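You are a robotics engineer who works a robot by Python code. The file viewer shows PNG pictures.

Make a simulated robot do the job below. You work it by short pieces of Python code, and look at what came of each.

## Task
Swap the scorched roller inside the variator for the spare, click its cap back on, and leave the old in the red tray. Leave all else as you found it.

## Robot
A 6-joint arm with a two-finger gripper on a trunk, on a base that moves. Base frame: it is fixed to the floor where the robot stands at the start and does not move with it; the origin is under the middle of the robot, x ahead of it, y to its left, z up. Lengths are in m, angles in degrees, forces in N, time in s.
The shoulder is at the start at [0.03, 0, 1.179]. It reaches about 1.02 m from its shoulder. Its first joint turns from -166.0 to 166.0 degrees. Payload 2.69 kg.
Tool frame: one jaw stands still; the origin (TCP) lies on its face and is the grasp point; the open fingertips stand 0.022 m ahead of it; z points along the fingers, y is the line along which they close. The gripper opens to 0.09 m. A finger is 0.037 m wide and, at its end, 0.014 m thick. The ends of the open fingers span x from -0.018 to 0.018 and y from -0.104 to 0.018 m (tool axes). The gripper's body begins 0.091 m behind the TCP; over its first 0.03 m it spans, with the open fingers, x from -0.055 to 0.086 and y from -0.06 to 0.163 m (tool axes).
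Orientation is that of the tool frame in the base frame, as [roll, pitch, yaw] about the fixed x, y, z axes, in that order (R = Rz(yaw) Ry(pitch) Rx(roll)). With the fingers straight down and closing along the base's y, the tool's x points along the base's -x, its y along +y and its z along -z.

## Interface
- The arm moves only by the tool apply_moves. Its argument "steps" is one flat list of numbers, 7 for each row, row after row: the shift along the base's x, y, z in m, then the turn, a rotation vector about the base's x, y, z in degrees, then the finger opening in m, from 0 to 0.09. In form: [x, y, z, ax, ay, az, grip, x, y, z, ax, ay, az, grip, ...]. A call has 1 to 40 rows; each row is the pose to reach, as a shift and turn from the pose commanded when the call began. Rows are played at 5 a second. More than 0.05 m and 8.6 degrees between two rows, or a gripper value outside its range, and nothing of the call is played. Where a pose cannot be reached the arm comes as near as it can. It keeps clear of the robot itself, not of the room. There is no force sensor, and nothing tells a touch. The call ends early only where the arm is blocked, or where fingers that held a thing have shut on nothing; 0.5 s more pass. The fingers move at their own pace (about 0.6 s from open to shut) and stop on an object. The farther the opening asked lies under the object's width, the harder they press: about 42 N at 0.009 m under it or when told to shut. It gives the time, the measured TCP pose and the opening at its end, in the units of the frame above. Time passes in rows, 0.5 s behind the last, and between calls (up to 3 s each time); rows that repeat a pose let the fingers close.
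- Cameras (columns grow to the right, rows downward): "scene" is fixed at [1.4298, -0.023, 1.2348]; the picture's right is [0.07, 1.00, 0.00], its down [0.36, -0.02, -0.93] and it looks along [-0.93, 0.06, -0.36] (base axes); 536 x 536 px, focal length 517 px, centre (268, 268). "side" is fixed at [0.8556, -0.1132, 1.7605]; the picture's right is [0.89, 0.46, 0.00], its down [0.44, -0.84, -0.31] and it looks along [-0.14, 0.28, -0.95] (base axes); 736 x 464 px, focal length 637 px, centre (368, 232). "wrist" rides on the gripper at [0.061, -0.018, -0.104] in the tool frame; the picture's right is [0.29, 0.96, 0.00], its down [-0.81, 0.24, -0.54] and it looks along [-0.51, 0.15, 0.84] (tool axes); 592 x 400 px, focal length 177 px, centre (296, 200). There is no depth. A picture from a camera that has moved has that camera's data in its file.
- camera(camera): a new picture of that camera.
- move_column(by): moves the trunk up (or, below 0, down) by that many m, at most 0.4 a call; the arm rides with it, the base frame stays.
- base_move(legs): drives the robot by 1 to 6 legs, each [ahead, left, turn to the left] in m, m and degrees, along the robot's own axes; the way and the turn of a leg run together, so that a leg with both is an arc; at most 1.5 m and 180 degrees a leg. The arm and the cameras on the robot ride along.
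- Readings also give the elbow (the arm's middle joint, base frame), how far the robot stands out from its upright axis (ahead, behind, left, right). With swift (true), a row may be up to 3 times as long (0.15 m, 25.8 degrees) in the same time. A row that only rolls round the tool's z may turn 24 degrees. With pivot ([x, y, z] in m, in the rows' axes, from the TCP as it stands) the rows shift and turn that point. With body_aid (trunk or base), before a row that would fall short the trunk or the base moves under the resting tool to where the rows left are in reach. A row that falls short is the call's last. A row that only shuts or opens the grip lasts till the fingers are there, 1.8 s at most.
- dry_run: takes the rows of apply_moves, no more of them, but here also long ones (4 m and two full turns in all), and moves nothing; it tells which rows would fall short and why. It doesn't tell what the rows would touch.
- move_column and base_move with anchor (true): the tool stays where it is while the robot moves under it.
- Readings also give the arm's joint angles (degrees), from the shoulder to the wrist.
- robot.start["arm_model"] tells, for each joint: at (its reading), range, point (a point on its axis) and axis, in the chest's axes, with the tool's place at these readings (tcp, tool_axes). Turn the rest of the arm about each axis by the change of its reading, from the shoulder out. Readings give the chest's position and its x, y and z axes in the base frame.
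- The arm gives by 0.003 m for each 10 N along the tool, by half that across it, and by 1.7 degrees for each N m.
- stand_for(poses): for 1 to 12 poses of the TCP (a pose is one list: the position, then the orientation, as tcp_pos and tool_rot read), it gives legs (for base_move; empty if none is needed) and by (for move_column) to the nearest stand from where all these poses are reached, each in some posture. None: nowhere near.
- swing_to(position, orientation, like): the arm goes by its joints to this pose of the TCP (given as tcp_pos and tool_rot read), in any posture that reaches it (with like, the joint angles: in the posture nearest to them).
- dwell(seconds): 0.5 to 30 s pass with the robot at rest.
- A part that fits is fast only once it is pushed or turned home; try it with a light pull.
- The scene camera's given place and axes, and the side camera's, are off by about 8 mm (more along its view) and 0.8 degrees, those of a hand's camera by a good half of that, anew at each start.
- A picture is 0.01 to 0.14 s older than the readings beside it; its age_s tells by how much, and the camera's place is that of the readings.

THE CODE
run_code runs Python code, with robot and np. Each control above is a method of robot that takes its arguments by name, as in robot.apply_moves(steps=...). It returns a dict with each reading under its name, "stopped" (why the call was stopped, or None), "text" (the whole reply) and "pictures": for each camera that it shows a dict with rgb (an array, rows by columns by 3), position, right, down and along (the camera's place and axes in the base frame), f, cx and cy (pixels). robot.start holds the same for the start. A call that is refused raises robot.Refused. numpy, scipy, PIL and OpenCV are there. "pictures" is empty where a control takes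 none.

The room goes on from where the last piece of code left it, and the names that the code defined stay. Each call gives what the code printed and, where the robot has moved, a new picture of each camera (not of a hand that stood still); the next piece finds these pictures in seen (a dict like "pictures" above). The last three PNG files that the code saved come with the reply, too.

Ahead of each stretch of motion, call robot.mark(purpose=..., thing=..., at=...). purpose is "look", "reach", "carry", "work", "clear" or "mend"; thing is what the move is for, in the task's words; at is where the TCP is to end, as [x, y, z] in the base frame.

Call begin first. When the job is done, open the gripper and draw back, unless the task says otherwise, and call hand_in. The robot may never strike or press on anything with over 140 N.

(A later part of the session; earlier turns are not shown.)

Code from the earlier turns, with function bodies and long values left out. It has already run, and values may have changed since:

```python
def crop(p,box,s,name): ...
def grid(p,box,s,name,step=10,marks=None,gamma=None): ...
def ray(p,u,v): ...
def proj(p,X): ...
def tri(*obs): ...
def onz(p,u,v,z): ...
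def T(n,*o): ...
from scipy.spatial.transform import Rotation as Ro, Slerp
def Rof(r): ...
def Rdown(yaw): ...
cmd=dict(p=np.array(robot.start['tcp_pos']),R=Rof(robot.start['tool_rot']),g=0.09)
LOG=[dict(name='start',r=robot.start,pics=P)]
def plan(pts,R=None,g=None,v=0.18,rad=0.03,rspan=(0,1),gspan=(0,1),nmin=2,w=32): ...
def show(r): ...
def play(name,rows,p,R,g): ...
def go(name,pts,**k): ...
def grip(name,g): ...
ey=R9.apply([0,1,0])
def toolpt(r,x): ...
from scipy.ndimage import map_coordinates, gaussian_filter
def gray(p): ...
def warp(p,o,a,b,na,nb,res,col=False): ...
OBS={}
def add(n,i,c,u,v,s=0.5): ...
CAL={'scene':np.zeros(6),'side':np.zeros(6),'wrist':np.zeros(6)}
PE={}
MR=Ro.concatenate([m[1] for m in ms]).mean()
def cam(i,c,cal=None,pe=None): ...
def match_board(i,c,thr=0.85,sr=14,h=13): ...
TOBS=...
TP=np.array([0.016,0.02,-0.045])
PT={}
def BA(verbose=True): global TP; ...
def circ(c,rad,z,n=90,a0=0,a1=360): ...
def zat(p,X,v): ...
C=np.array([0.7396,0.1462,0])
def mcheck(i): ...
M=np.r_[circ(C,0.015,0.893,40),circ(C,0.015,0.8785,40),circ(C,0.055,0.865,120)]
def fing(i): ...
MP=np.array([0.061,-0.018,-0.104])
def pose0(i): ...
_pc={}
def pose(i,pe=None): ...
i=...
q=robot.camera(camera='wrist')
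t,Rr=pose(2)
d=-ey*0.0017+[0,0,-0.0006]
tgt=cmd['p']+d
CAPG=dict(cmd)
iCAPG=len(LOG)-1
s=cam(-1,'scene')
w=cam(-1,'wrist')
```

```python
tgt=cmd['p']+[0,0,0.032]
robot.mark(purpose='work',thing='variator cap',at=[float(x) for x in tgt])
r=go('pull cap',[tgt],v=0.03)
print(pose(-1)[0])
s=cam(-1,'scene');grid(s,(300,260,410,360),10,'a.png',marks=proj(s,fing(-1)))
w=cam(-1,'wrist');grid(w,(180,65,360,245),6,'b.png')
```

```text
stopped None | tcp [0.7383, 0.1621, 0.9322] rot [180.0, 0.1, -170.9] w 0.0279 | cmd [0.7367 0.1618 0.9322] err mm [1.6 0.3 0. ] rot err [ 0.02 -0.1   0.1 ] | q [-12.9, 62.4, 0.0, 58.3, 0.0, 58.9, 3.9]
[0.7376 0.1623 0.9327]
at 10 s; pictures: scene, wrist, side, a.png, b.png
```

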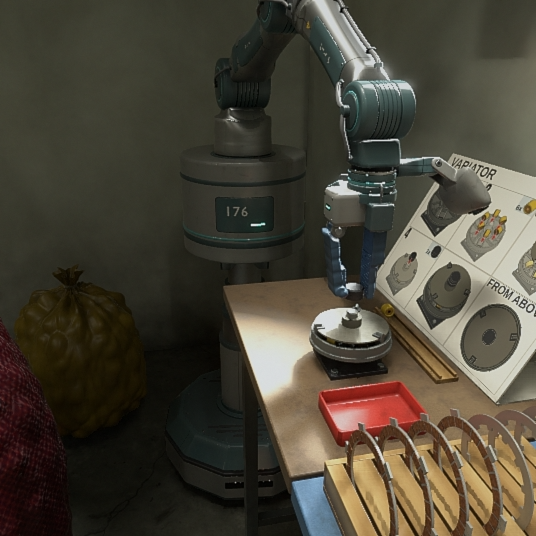

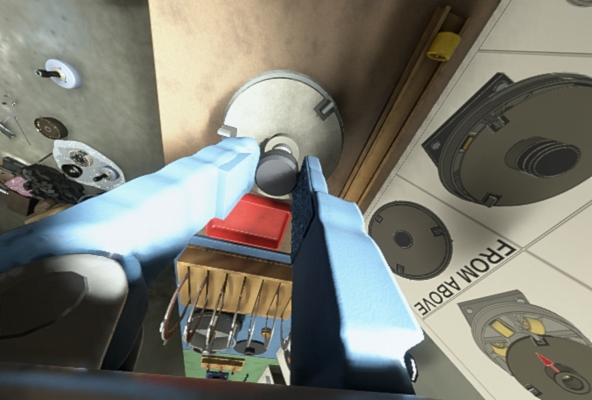

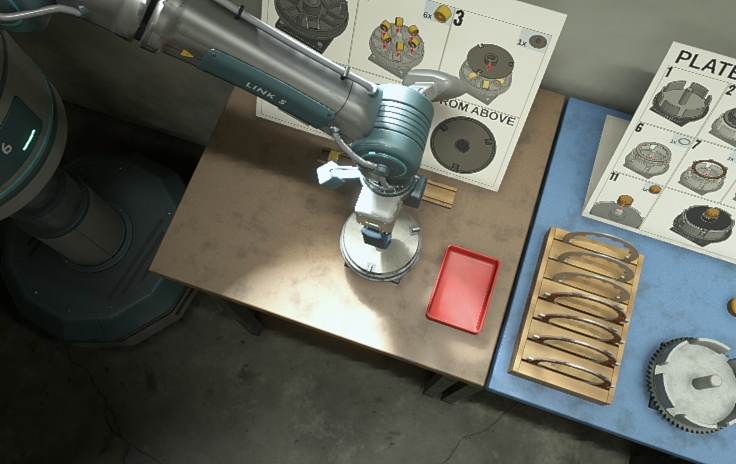

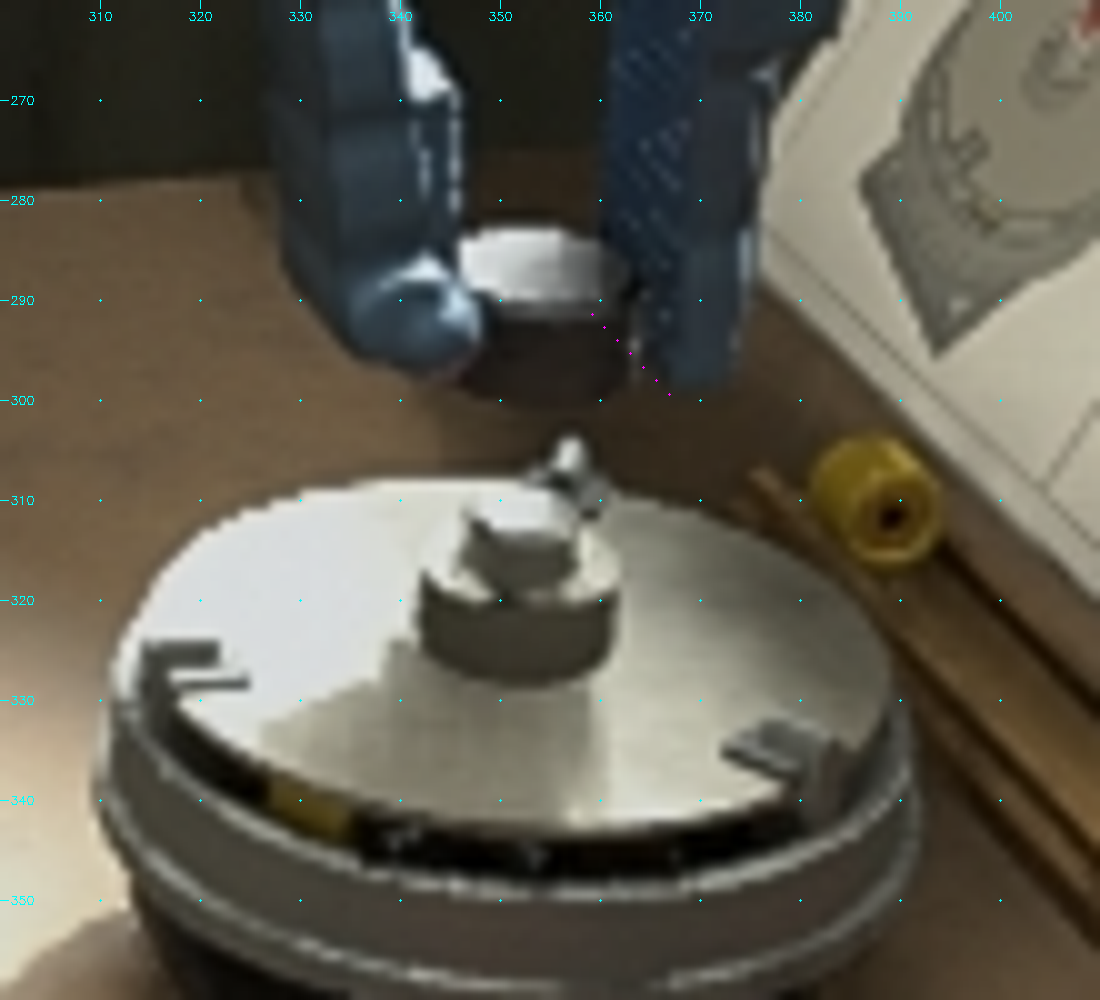

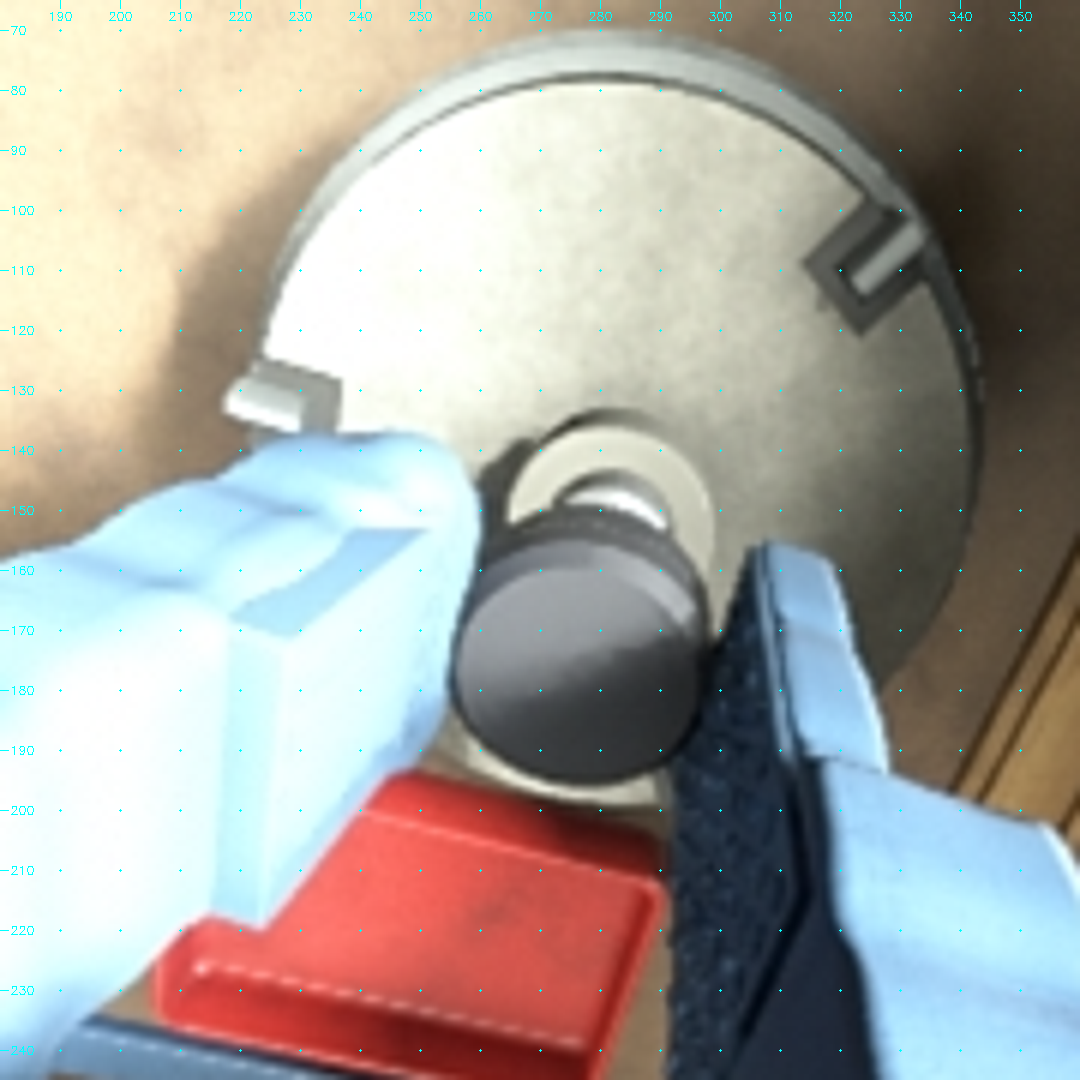

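```python
iCAPL=len(LOG)-1
print(match_board(iCAPL,'wrist'),match_board(iCAPG,'wrist'))
for n in('b7','b11'):OBS[n].pop((iCAPG,'wrist'),None)
OBS['b11'].pop((iCAPL,'wrist'),None)
add('cap',iCAPG,'wrist',276.8,177.5);add('fin3',iCAPG,'wrist',335.2,114.7);add('fin3',iCAPL,'wrist',328,107.8);add('fin3',iCAPL,'scene',357,305.6);add('fin1',iCAPL,'wrist',223.8,133.3)
TOBS.append(('tip-',iCAPL,'scene',367.3,298.8))
BA()
def bp(a,s1=1.5,s2=9):
    a=np.log(a+5);a=gaussian_filter(a,s1)-gaussian_filter(a,s2);a=a[10:-10,10:-10];return (a-a.mean())/a.std()
for (x0,y0,nx,ny) in((0.54,0.02,90,90),(0.54,0.11,90,90)):
  for va,vb in(((0,'side'),(1,'wrist')),((0,'side'),(iCAPL,'wrist')),((0,'side'),(0,'scene')),((0,'side'),(0,'wrist')),((1,'wrist'),(2,'wrist'))):
    zs=np.arange(0.785,0.815,0.0005);A,B=cam(*va),cam(*vb)
    sc=[np.mean(bp(warp(A,np.array([x0,y0,z]),np.eye(3)[0],np.eye(3)[1],nx,ny,0.001))*bp(warp(B,np.array([x0,y0,z]),np.eye(3)[0],np.eye(3)[1],nx,ny,0.001))) for z in zs]
    print(x0,y0,va,vb,round(zs[np.argmax(sc)],4),round(max(sc),2))
```

```text
11 11
rms 0.5129027270862191 TP [ 0.0146  0.0211 -0.0448] [0.0002 0.001  0.0011]
scene [-10.9  -0.3  -6.9] [ 0.15 -0.3   0.19] sd [1.7 2.  2.8] [0.12 0.19 0.13]
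side [-2.3 -4.7  2.7] [ 0.05 -0.2   0.23] sd [3.3 3.3 2.5] [0.2  0.2  0.14]
wrist [-8.9  0.5  5.8] [-0.12 -0.23  0.09] sd [0.5 0.2 1.2] [0.13 0.17 0.12]
pose 0 [-0. -0.  0.] [-0.07  0.    0.03]
pose 1 [ 0.1  0.3 -0.1] [ 0.12 -0.01  0.01]
pose 2 [ 0.1 -0.7 -0.2] [-0.04 -0.03 -0.06]
pose 3 [-0.1  0.4 -0. ] [-0.01  0.01 -0.03]
pose 4 [-0.  -0.1  0.3] [0.03 0.03 0.03]
b7 [0.6909 0.343  0.8901] [0.6 0.7 1.3] maxres 1.7
cap [0.7387 0.147  0.8941] [0.5 0.4 1.2] maxres 0.5
basec [0.7898 0.1106 0.801 ] [1.3 1.  1.7] maxres 0.4
spare [0.6029 0.2451 0.8192] [0.8 0.8 1.5] maxres 0.6
tray1 [0.8504 0.0825 0.8245] [1.5 1.2 2. ] maxres 1.0
tray2 [0.8323 0.196  0.8241] [1.1 0.9 1.7] maxres 0.8
tray3 [0.9297 0.0948 0.825 ] [1.1 0.9 1.7] maxres 0.6
tabc [ 0.4352 -0.0501  0.7981] [1.3 1.2 2.1] maxres 0.7
fin1 [0.7471 0.0955 0.8704] [0.6 0.5 1.3] maxres 0.5
fin2 [0.7802 0.1802 0.8706] [0.7 0.6 1.3] maxres 0.2
fin3 [0.691  0.1663 0.8721] [0.5 0.4 1.4] maxres 0.8
tip+ 0 wrist [-0.3  0. ]
tip- 0 wrist [-0.1 -0.4]
top+ 0 wrist [ 0.  -0.2]
top- 0 wrist [-0.1  0.3]
tip+ 1 scene [ 0.6 -0.1]
tip- 1 scene [ 0.5 -0.6]
top+ 1 scene [0.3 0.5]
top- 1 scene [-0.1 -0.1]
tip- 0 scene [0.3 0.1]
tip- 2 scene [-0.   0.3]
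tip- 4 scene [-0.2  0.2]
code15:10: RuntimeWarning: invalid value encountered in log
  a=np.log(a+5);a=gaussian_filter(a,s1)-gaussian_filter(a,s2);a=a[10:-10,10:-10];return (a-a.mean())/a.std()
0.54 0.02 (0, 'side') (1, 'wrist') 0.785 nan
code15:10: RuntimeWarning: invalid value encountered in divide
  a=np.log(a+5);a=gaussian_filter(a,s1)-gaussian_filter(a,s2);a=a[10:-10,10:-10];return (a-a.mean())/a.std()
0.54 0.02 (0, 'side') (4, 'wrist') 0.785 nan
0.54 0.02 (0, 'side') (0, 'scene') 0.8015 0.67
0.54 0.02 (0, 'side') (0, 'wrist') 0.8005 0.78
0.54 0.02 (1, 'wrist') (2, 'wrist') 0.785 nan
0.54 0.11 (0, 'side') (1, 'wrist') 0.785 nan
0.54 0.11 (0, 'side') (4, 'wrist') 0.785 nan
0.54 0.11 (0, 'side') (0, 'scene') 0.7855 0.22
0.54 0.11 (0, 'side') (0, 'wrist') 0.8005 0.92
0.54 0.11 (1, 'wrist') (2, 'wrist') 0.785 nan
at 10 s; pictures: none, as the robot has not moved
```

```python
CAPT=np.array([0.648,0.060,0.8220])
robot.mark(purpose='carry',thing='variator cap',at=[float(x) for x in CAPT])
r=go('cap to table',[[CAPT[0],CAPT[1],0.925],CAPT],v=0.15,rad=0.045)
print(pose(-1)[0])
s=cam(-1,'scene');grid(s,(240,280,350,380),10,'a.png',marks=proj(s,fing(-1)))
w=cam(-1,'wrist');grid(w,(180,65,360,245),6,'b.png')
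```

```text
stopped None | tcp [0.6487, 0.0602, 0.8229] rot [180.0, 0.1, -170.9] w 0.0279 | cmd [0.648 0.06  0.822] err mm [0.7 0.2 0.9] rot err [ 0.02 -0.1   0.1 ] | q [-5.5, 59.7, 0.0, 85.5, 0.0, 34.5, -3.6]
[0.6487 0.0598 0.8231]
at 13 s; pictures: scene, wrist, side, a.png, b.png
```

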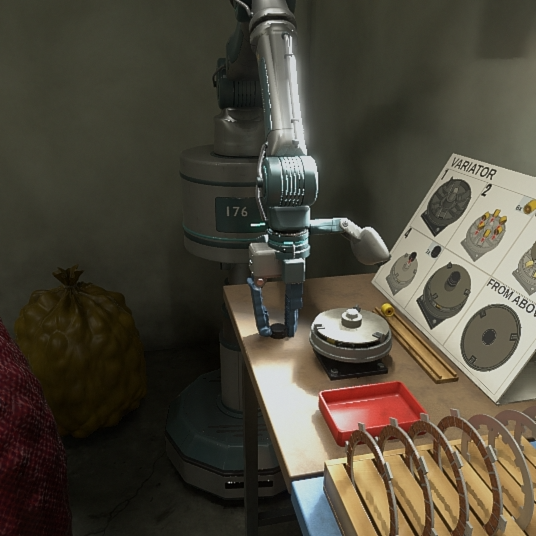

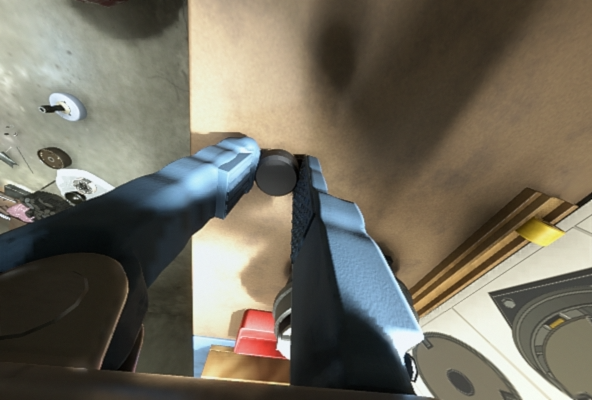

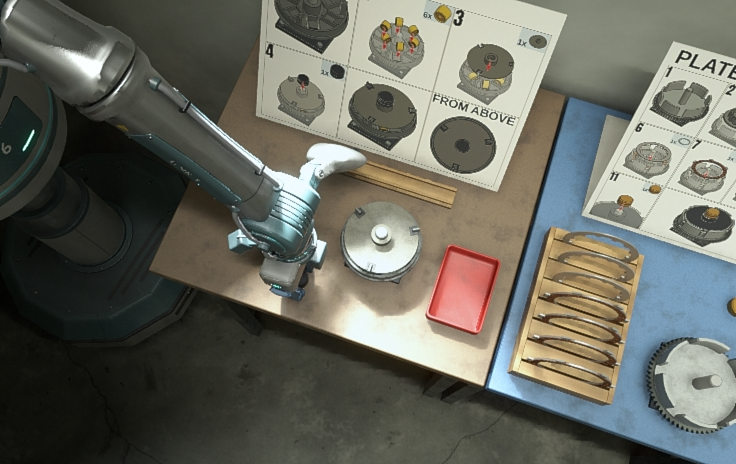

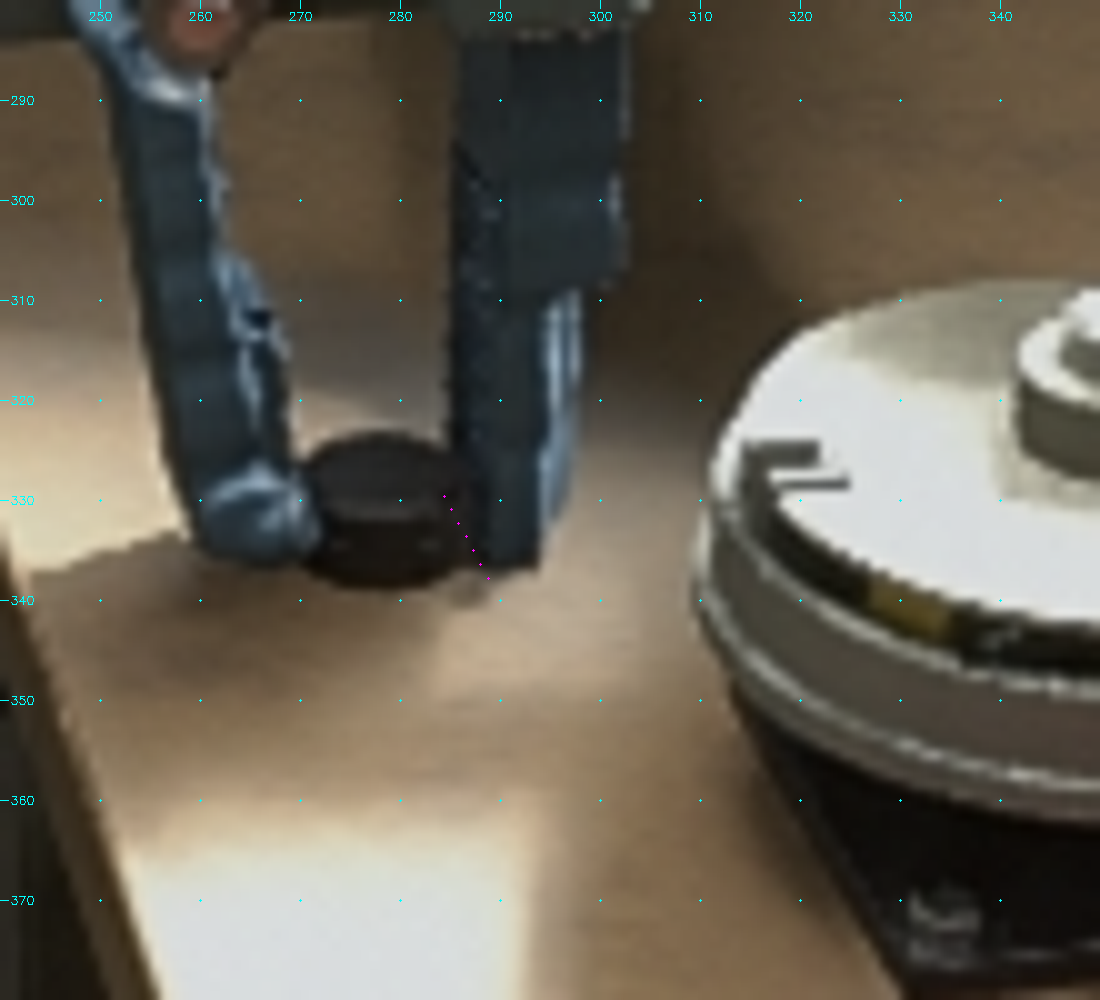

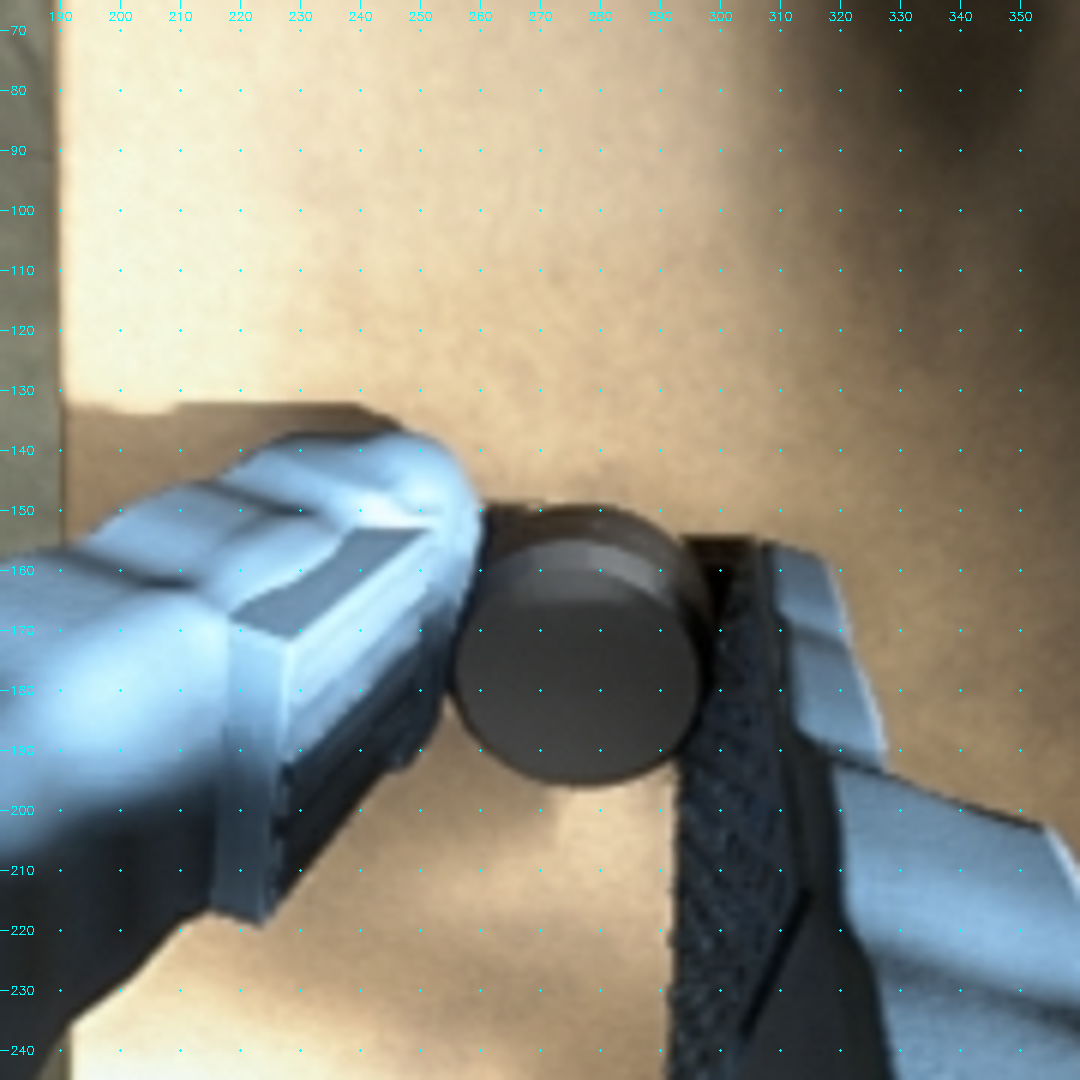

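```python
iCAPT=len(LOG)-1
def chain(name,segs):
    """several planned stretches in one call"""
    c0=dict(cmd);allr=[]
    for sg in segs:
        if 'hold' in sg:
            p=np.array(sg.get('p',cmd['p']),float);R=cmd['R'];g=sg.get('g',cmd['g']);rows=np.array([[*(p-cmd['p']),0,0,0,g]]*sg['hold'])
        else: rows,p,R,g=plan(**sg)
        for w in rows:
            Rr=Ro.from_rotvec(w[3:6],degrees=True)*cmd['R']*c0['R'].inv()
            allr.append([*(w[:3]+cmd['p']-c0['p']),*Rr.as_rotvec(degrees=True),w[6]])
        cmd.update(p=p,R=R,g=g)
    c1=dict(cmd);cmd.update(c0)
    return play(name,allr,c1['p'],c1['R'],c1['g'])
def F(x): return [float(a) for a in x]
p1=CAPT+ey*0.0025
robot.mark(purpose='clear',thing='variator cap',at=F(p1))
r=chain('release cap',[dict(hold=1,g=0.041),dict(hold=1,p=p1)])
iCAPR=len(LOG)-1
HUB=CAPG['p']-ey*0.001;HUB[2]=0.8864
tgt=HUB+ey*0.0022
robot.mark(purpose='reach',thing='ramp plate of the variator',at=F(tgt))
r=chain('at hub',[dict(pts=[[p1[0],p1[1],0.94],[tgt[0],tgt[1],0.94],tgt],v=0.13,rad=[0.045,0.025])])
print(pose(-1)[0])
s=cam(-1,'scene');grid(s,(300,260,410,360),10,'a.png',marks=proj(s,fing(-1)))
w=cam(-1,'wrist');grid(w,(180,65,360,245),6,'b.png')
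w=cam(iCAPR,'wrist');grid(w,(180,65,360,245),6,'c.png')
```

```text
stopped None | tcp [0.6465, 0.0631, 0.8235] rot [180.0, 0.0, -170.9] w 0.0408 | cmd [0.6476 0.0625 0.822 ] err mm [-1.1  0.6  1.5] rot err [-0.  -0.   0.1] | q [-5.8, 59.7, 0.0, 85.6, 0.0, 34.4, -3.2]
stopped None | tcp [0.7366, 0.163, 0.8876] rot [180.0, 0.0, -170.9] w 0.0408 | cmd [0.7365 0.163  0.8864] err mm [0.1 0.  1.2] rot err [-0.  -0.   0.1] | q [-13.1, 66.5, 0.0, 57.3, -0.1, 55.9, 4.0]
[0.7365 0.1634 0.8874]
at 18 s; pictures: scene, wrist, side, a.png, b.png, c.png
```

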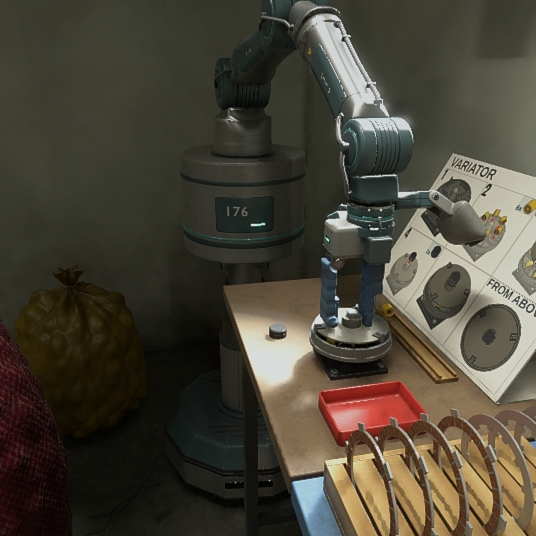

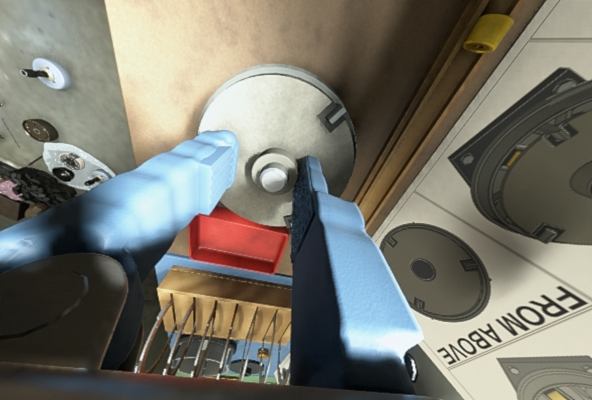

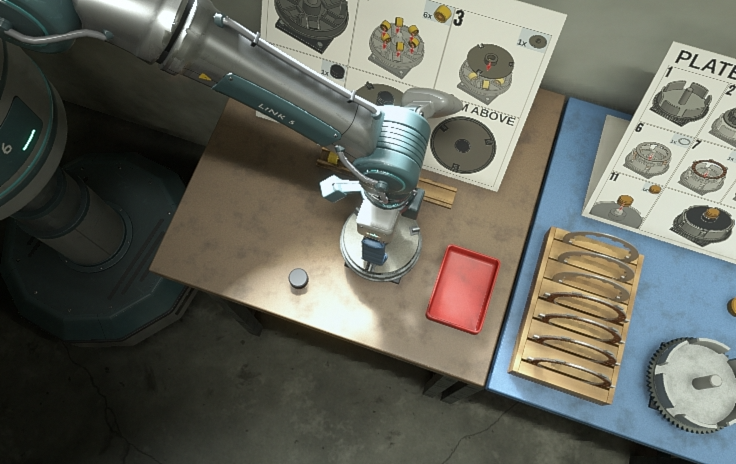

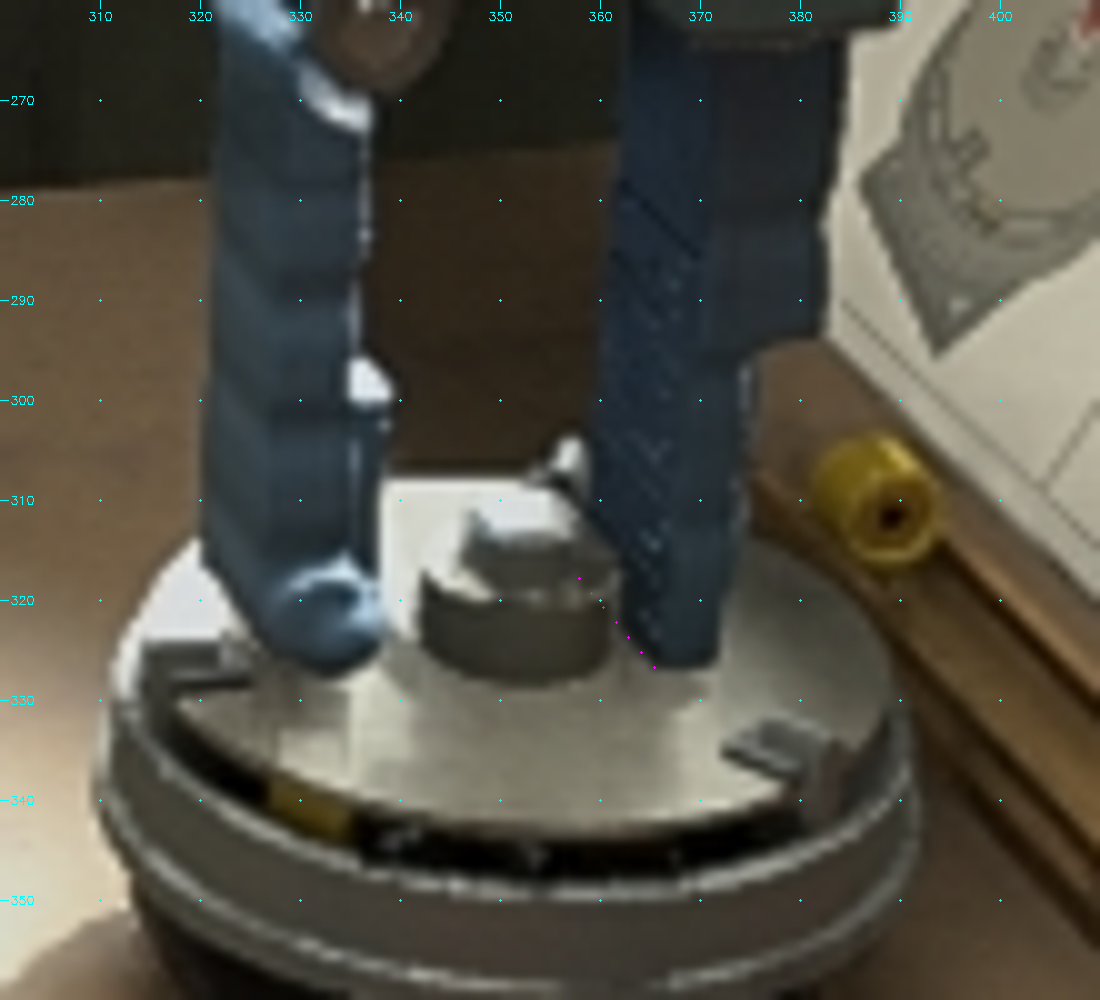

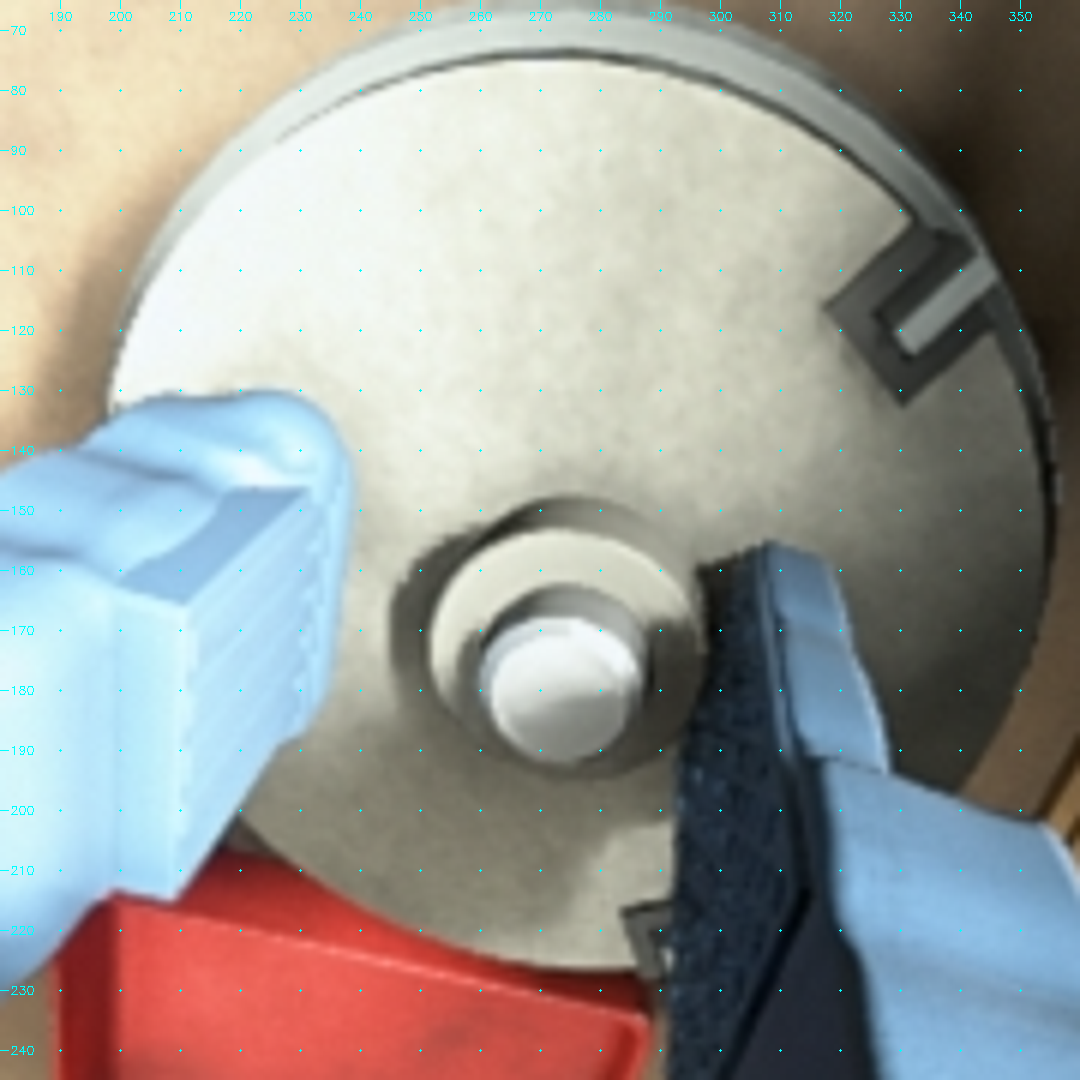

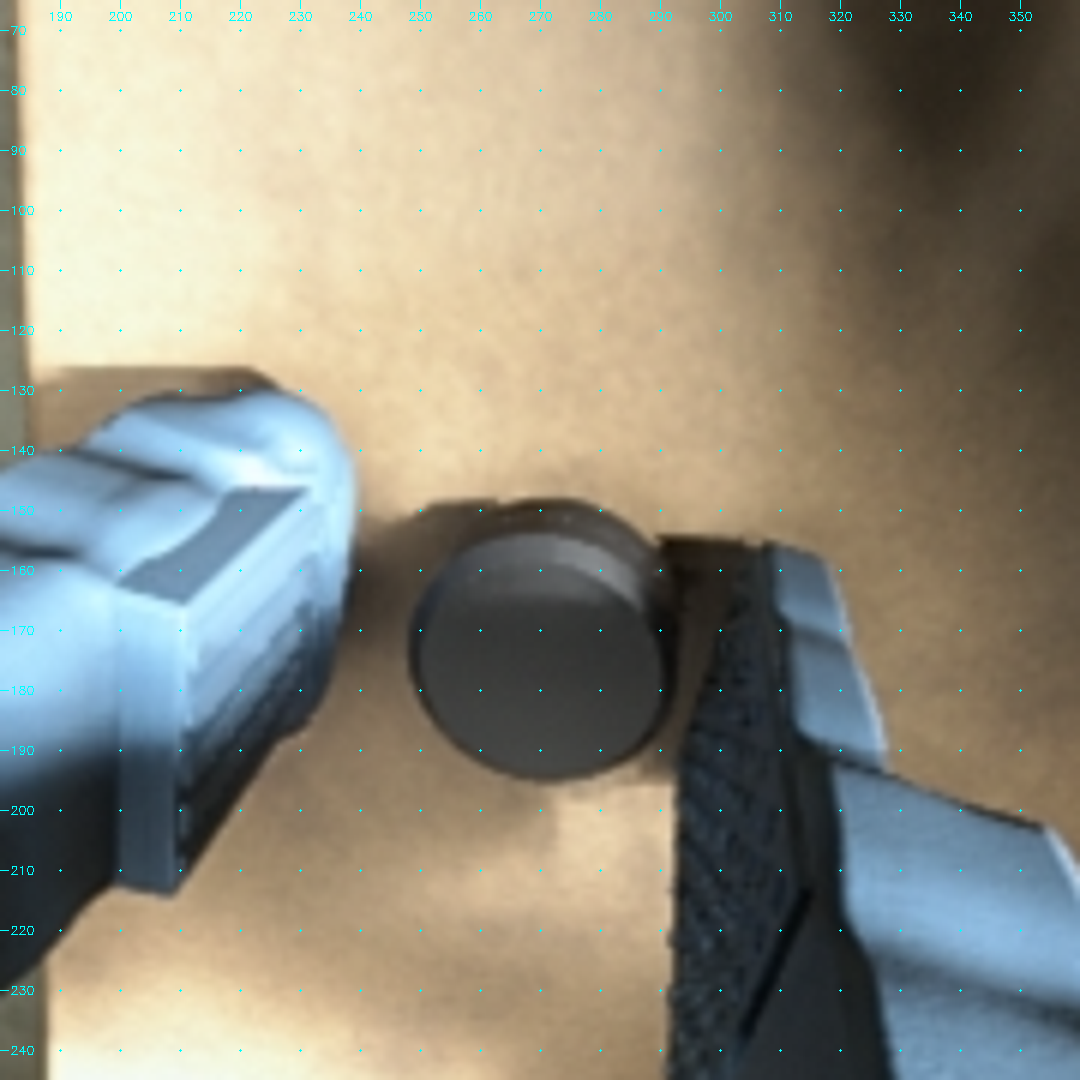

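```python
iHUB0=len(LOG)-1
tgt=cmd['p']-ey*0.0013+[0,0,-0.0002]
robot.mark(purpose='reach',thing='ramp plate of the variator',at=F(tgt))
r=chain('grip hub',[dict(hold=1,p=tgt,g=0.034),dict(hold=2,g=0.018)])
HUBG=dict(cmd);iHUBG=len(LOG)-1
print(pose(-1)[0])
s=cam(-1,'scene');grid(s,(300,260,410,360),10,'a.png',marks=proj(s,fing(-1)))
w=cam(-1,'wrist');grid(w,(180,65,360,245),6,'b.png')
```

```text
stopped None | tcp [0.7374, 0.1624, 0.887] rot [180.0, 0.0, -170.9] w 0.0293 | cmd [0.7367 0.1617 0.8862] err mm [0.7 0.7 0.8] rot err [-0.  -0.   0.1] | q [-13.0, 66.6, 0.0, 57.2, 0.0, 56.0, 3.9]
[0.7378 0.1621 0.8873]
at 19 s; pictures: scene, wrist, side, a.png, b.png
```

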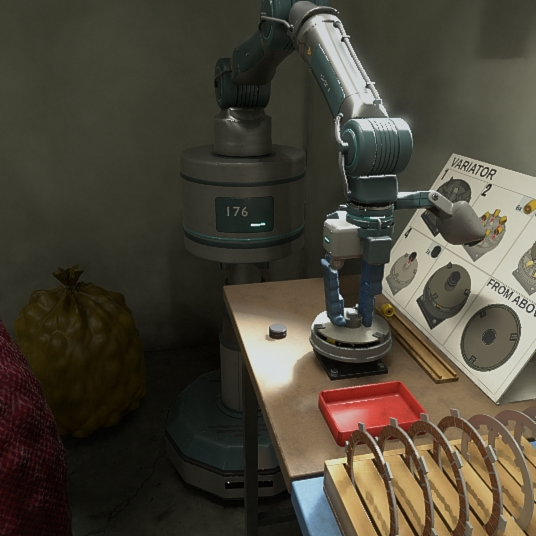

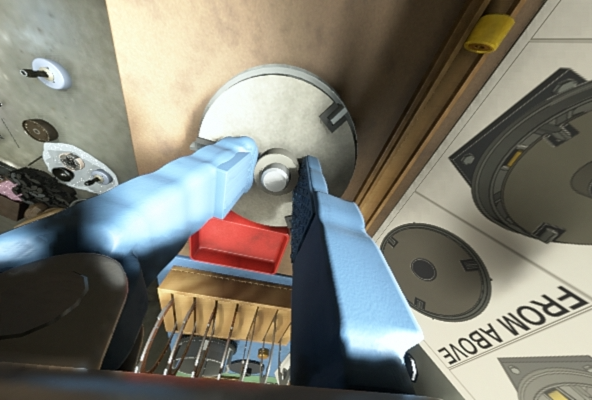

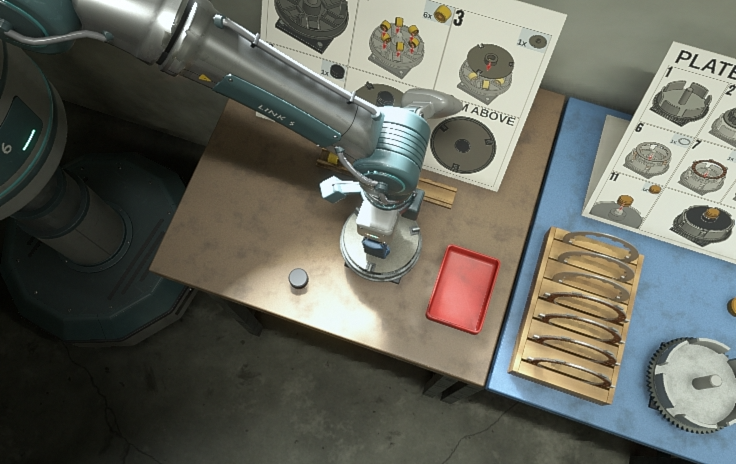

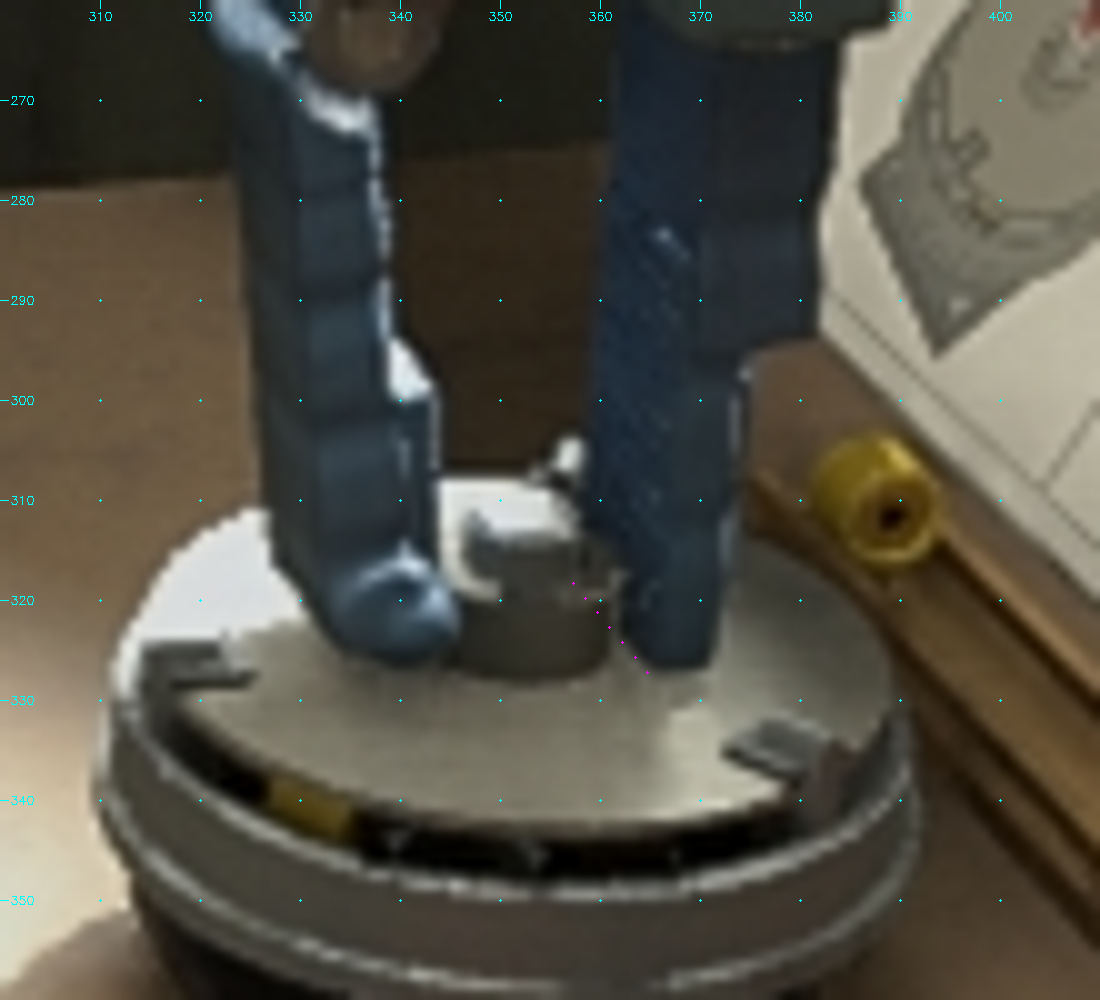

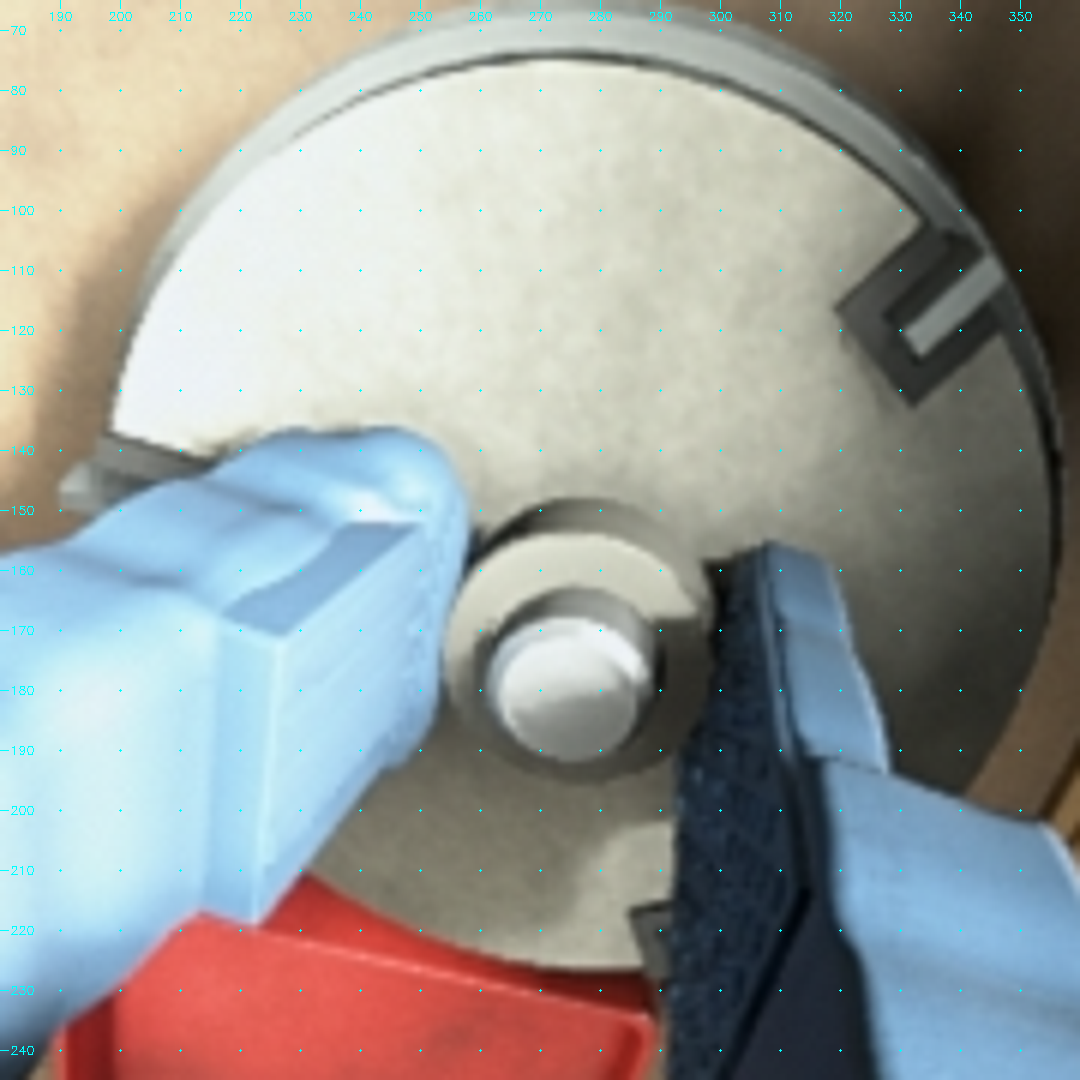

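```python
tgt=cmd['p']+[0,0,0.045]
robot.mark(purpose='carry',thing='ramp plate of the variator',at=F(tgt))
r=go('lift plate',[tgt],v=0.045)
iPL=len(LOG)-1
print(pose(-1)[0])
s=cam(-1,'scene');grid(s,(300,265,410,365),10,'a.png',gamma=0.7)
w=cam(-1,'wrist');grid(w,(180,65,360,245),6,'b.png')
```

```text
stopped None | tcp [0.7371, 0.1632, 0.9312] rot [-180.0, -0.1, -170.9] w 0.0293 | cmd [0.7367 0.1617 0.9312] err mm [0.4 1.5 0. ] rot err [-0.02  0.1   0.1 ] | q [-13.0, 62.5, 0.0, 58.2, 0.0, 59.0, 3.9]
[0.7363 0.163  0.9311]
at 21 s; pictures: scene, wrist, side, a.png, b.png
```

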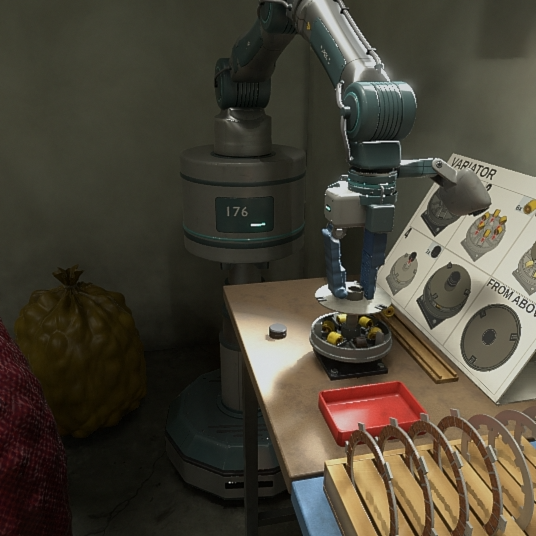

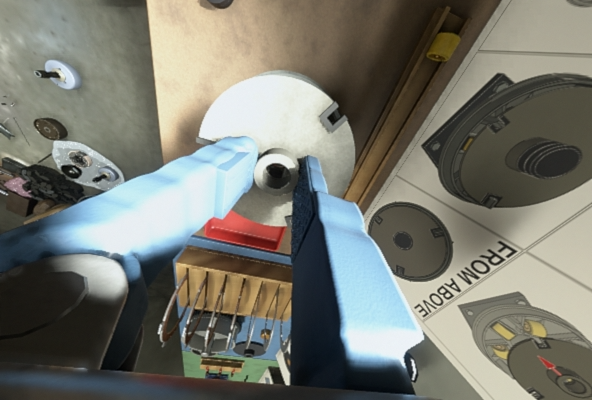

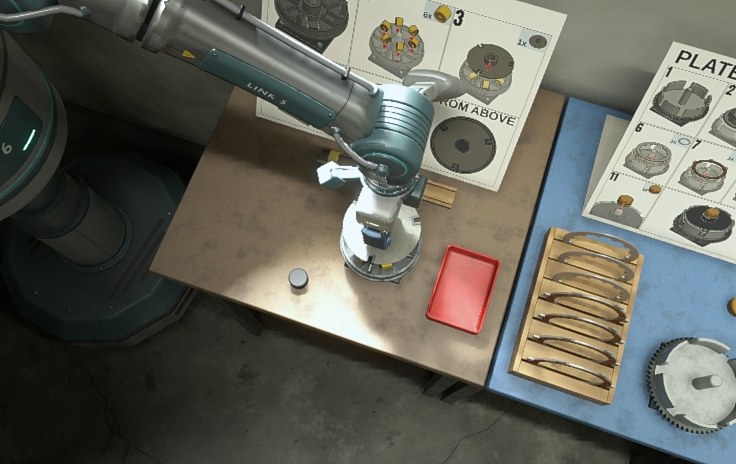

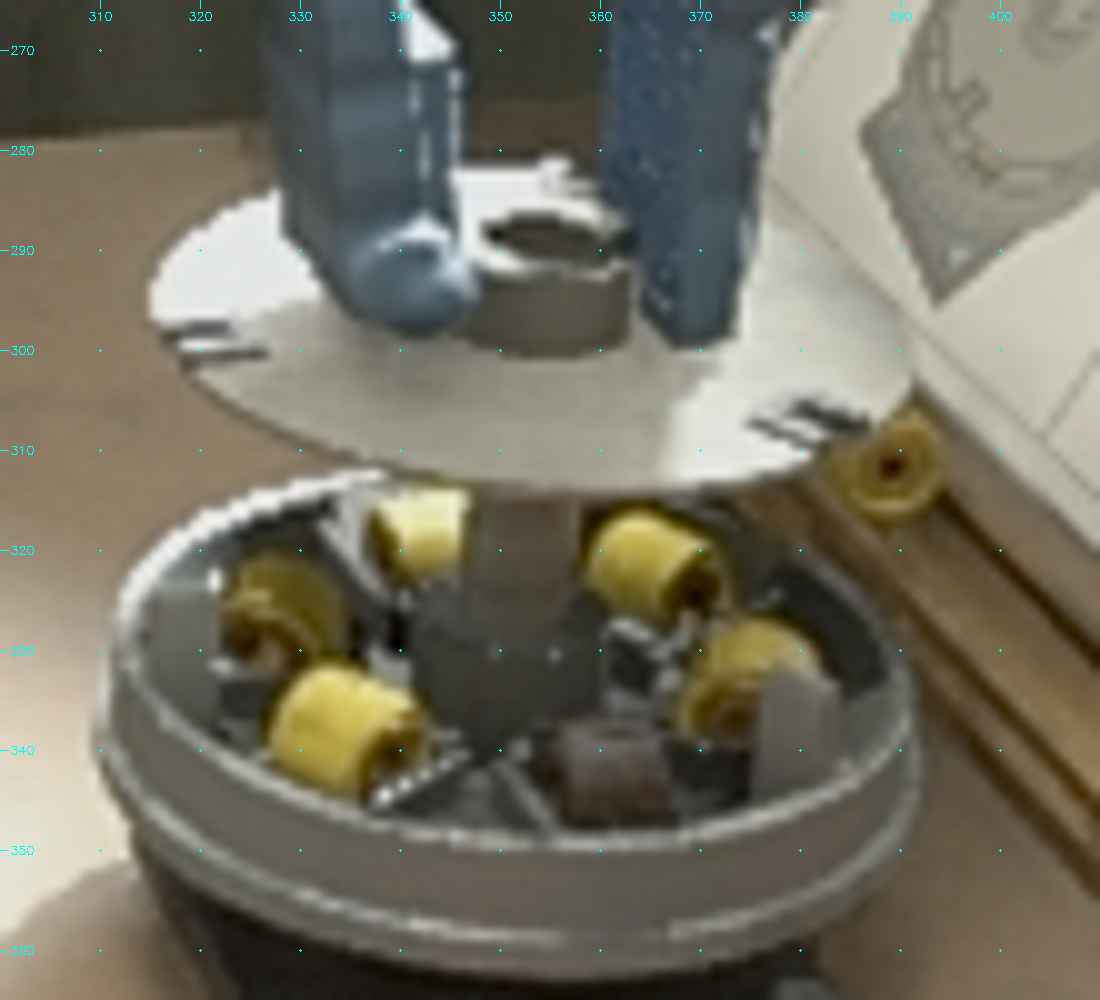

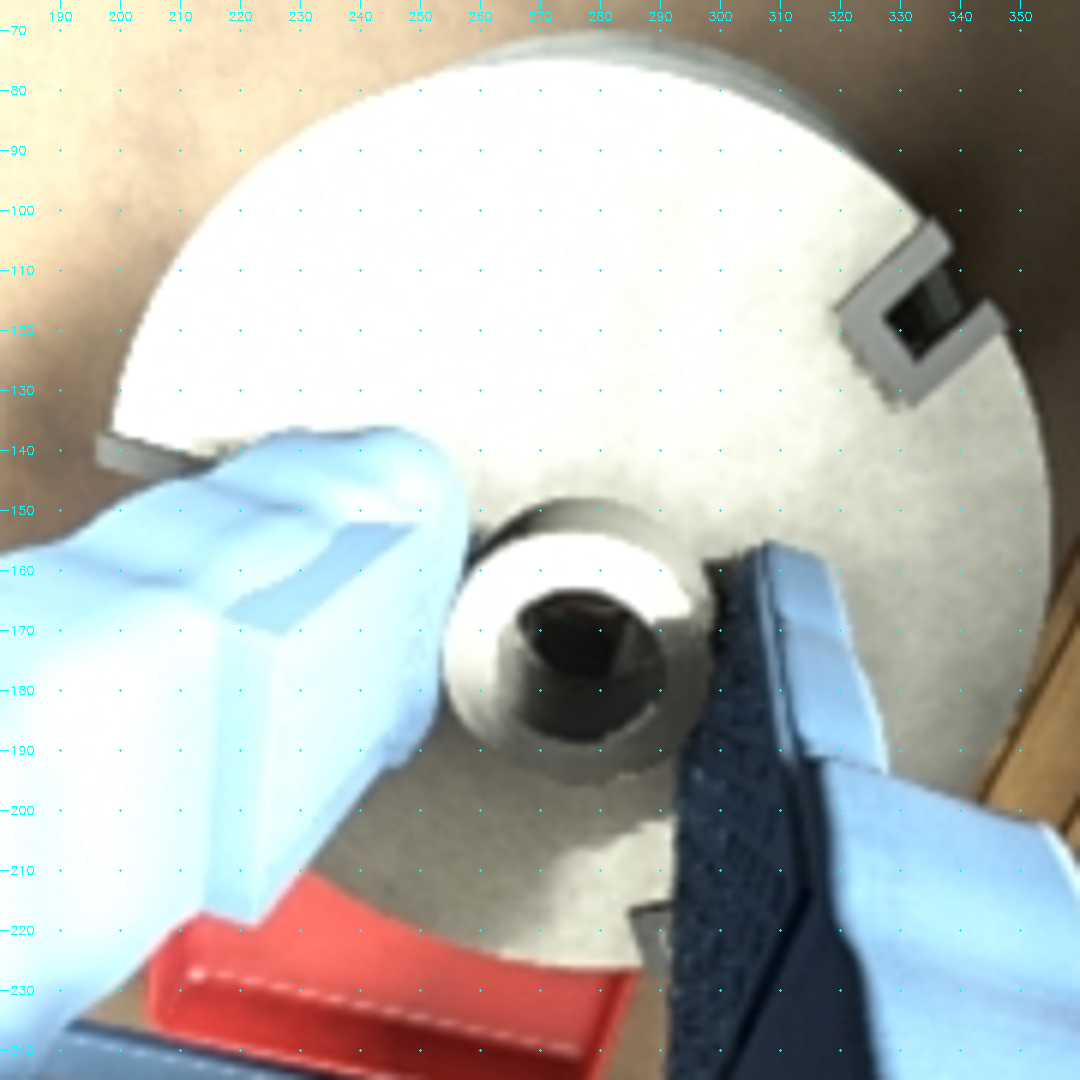

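```python
def tcam(i):
    p=dict(LOG[i]['pics']['wrist']);k=CAL['wrist'];M=(Ro.from_rotvec(k[3:])*MR).as_matrix()
    p.update(position=MP+k[:3],right=M[:,0],down=M[:,1],along=M[:,2]);return p
tc=tcam(iPL)
a=onz(tc,276.5,189,0.0093);b=onz(tc,276.5,163.3,0.0093);print('bore',a,b,np.linalg.norm(a-b))
o,d=ray(tc,276.5,178);print('bore bottom',o+d*(a[0]-o[0])/d[0])
a=onz(tc,276,153.7,0.0093);o,d=ray(tc,276,147.8);print('hub near top',a,'foot',o+d*(a[0]-o[0])/d[0])
print('hub far',onz(tc,276,195.5,0.0093))
```

```text
bore [-0.0092 -0.013   0.0093] [ 0.009  -0.0173  0.0093] 0.01870726007890105
bore bottom [-0.0092 -0.0146  0.0259]
hub near top [ 0.015  -0.0191  0.0093] foot [ 0.015  -0.0201  0.0207]
hub far [-0.0144 -0.0122  0.0093]
at 21 s; pictures: none, as the robot has not moved
```

```python
PLT=np.array([0.566,0.122,0.8243])
robot.mark(purpose='carry',thing='ramp plate of the variator',at=F(PLT))
r=go('plate to table',[[PLT[0],PLT[1],0.931],PLT],v=0.15,rad=0.045)
iPLT=len(LOG)-1
print(pose(-1)[0])
s=cam(-1,'scene');grid(s,(260,275,400,375),8,'a.png',gamma=0.7)
w=cam(-1,'wrist');grid(w,(180,65,360,245),6,'b.png')
d=cam(-1,'side');grid(d,(330,190,435,295),10,'c.png')
```

```text
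stopped None | tcp [0.565, 0.123, 0.8269] rot [-180.0, 0.0, -170.9] w 0.0293 | cmd [0.566  0.122  0.8243] err mm [-1.   1.   2.6] rot err [-0.  -0.   0.1] | q [-12.8, 53.6, 0.0, 101.2, -0.1, 25.0, 3.8]
[0.5657 0.1224 0.8263]
at 24 s; pictures: scene, wrist, side, a.png, b.png, c.png
```

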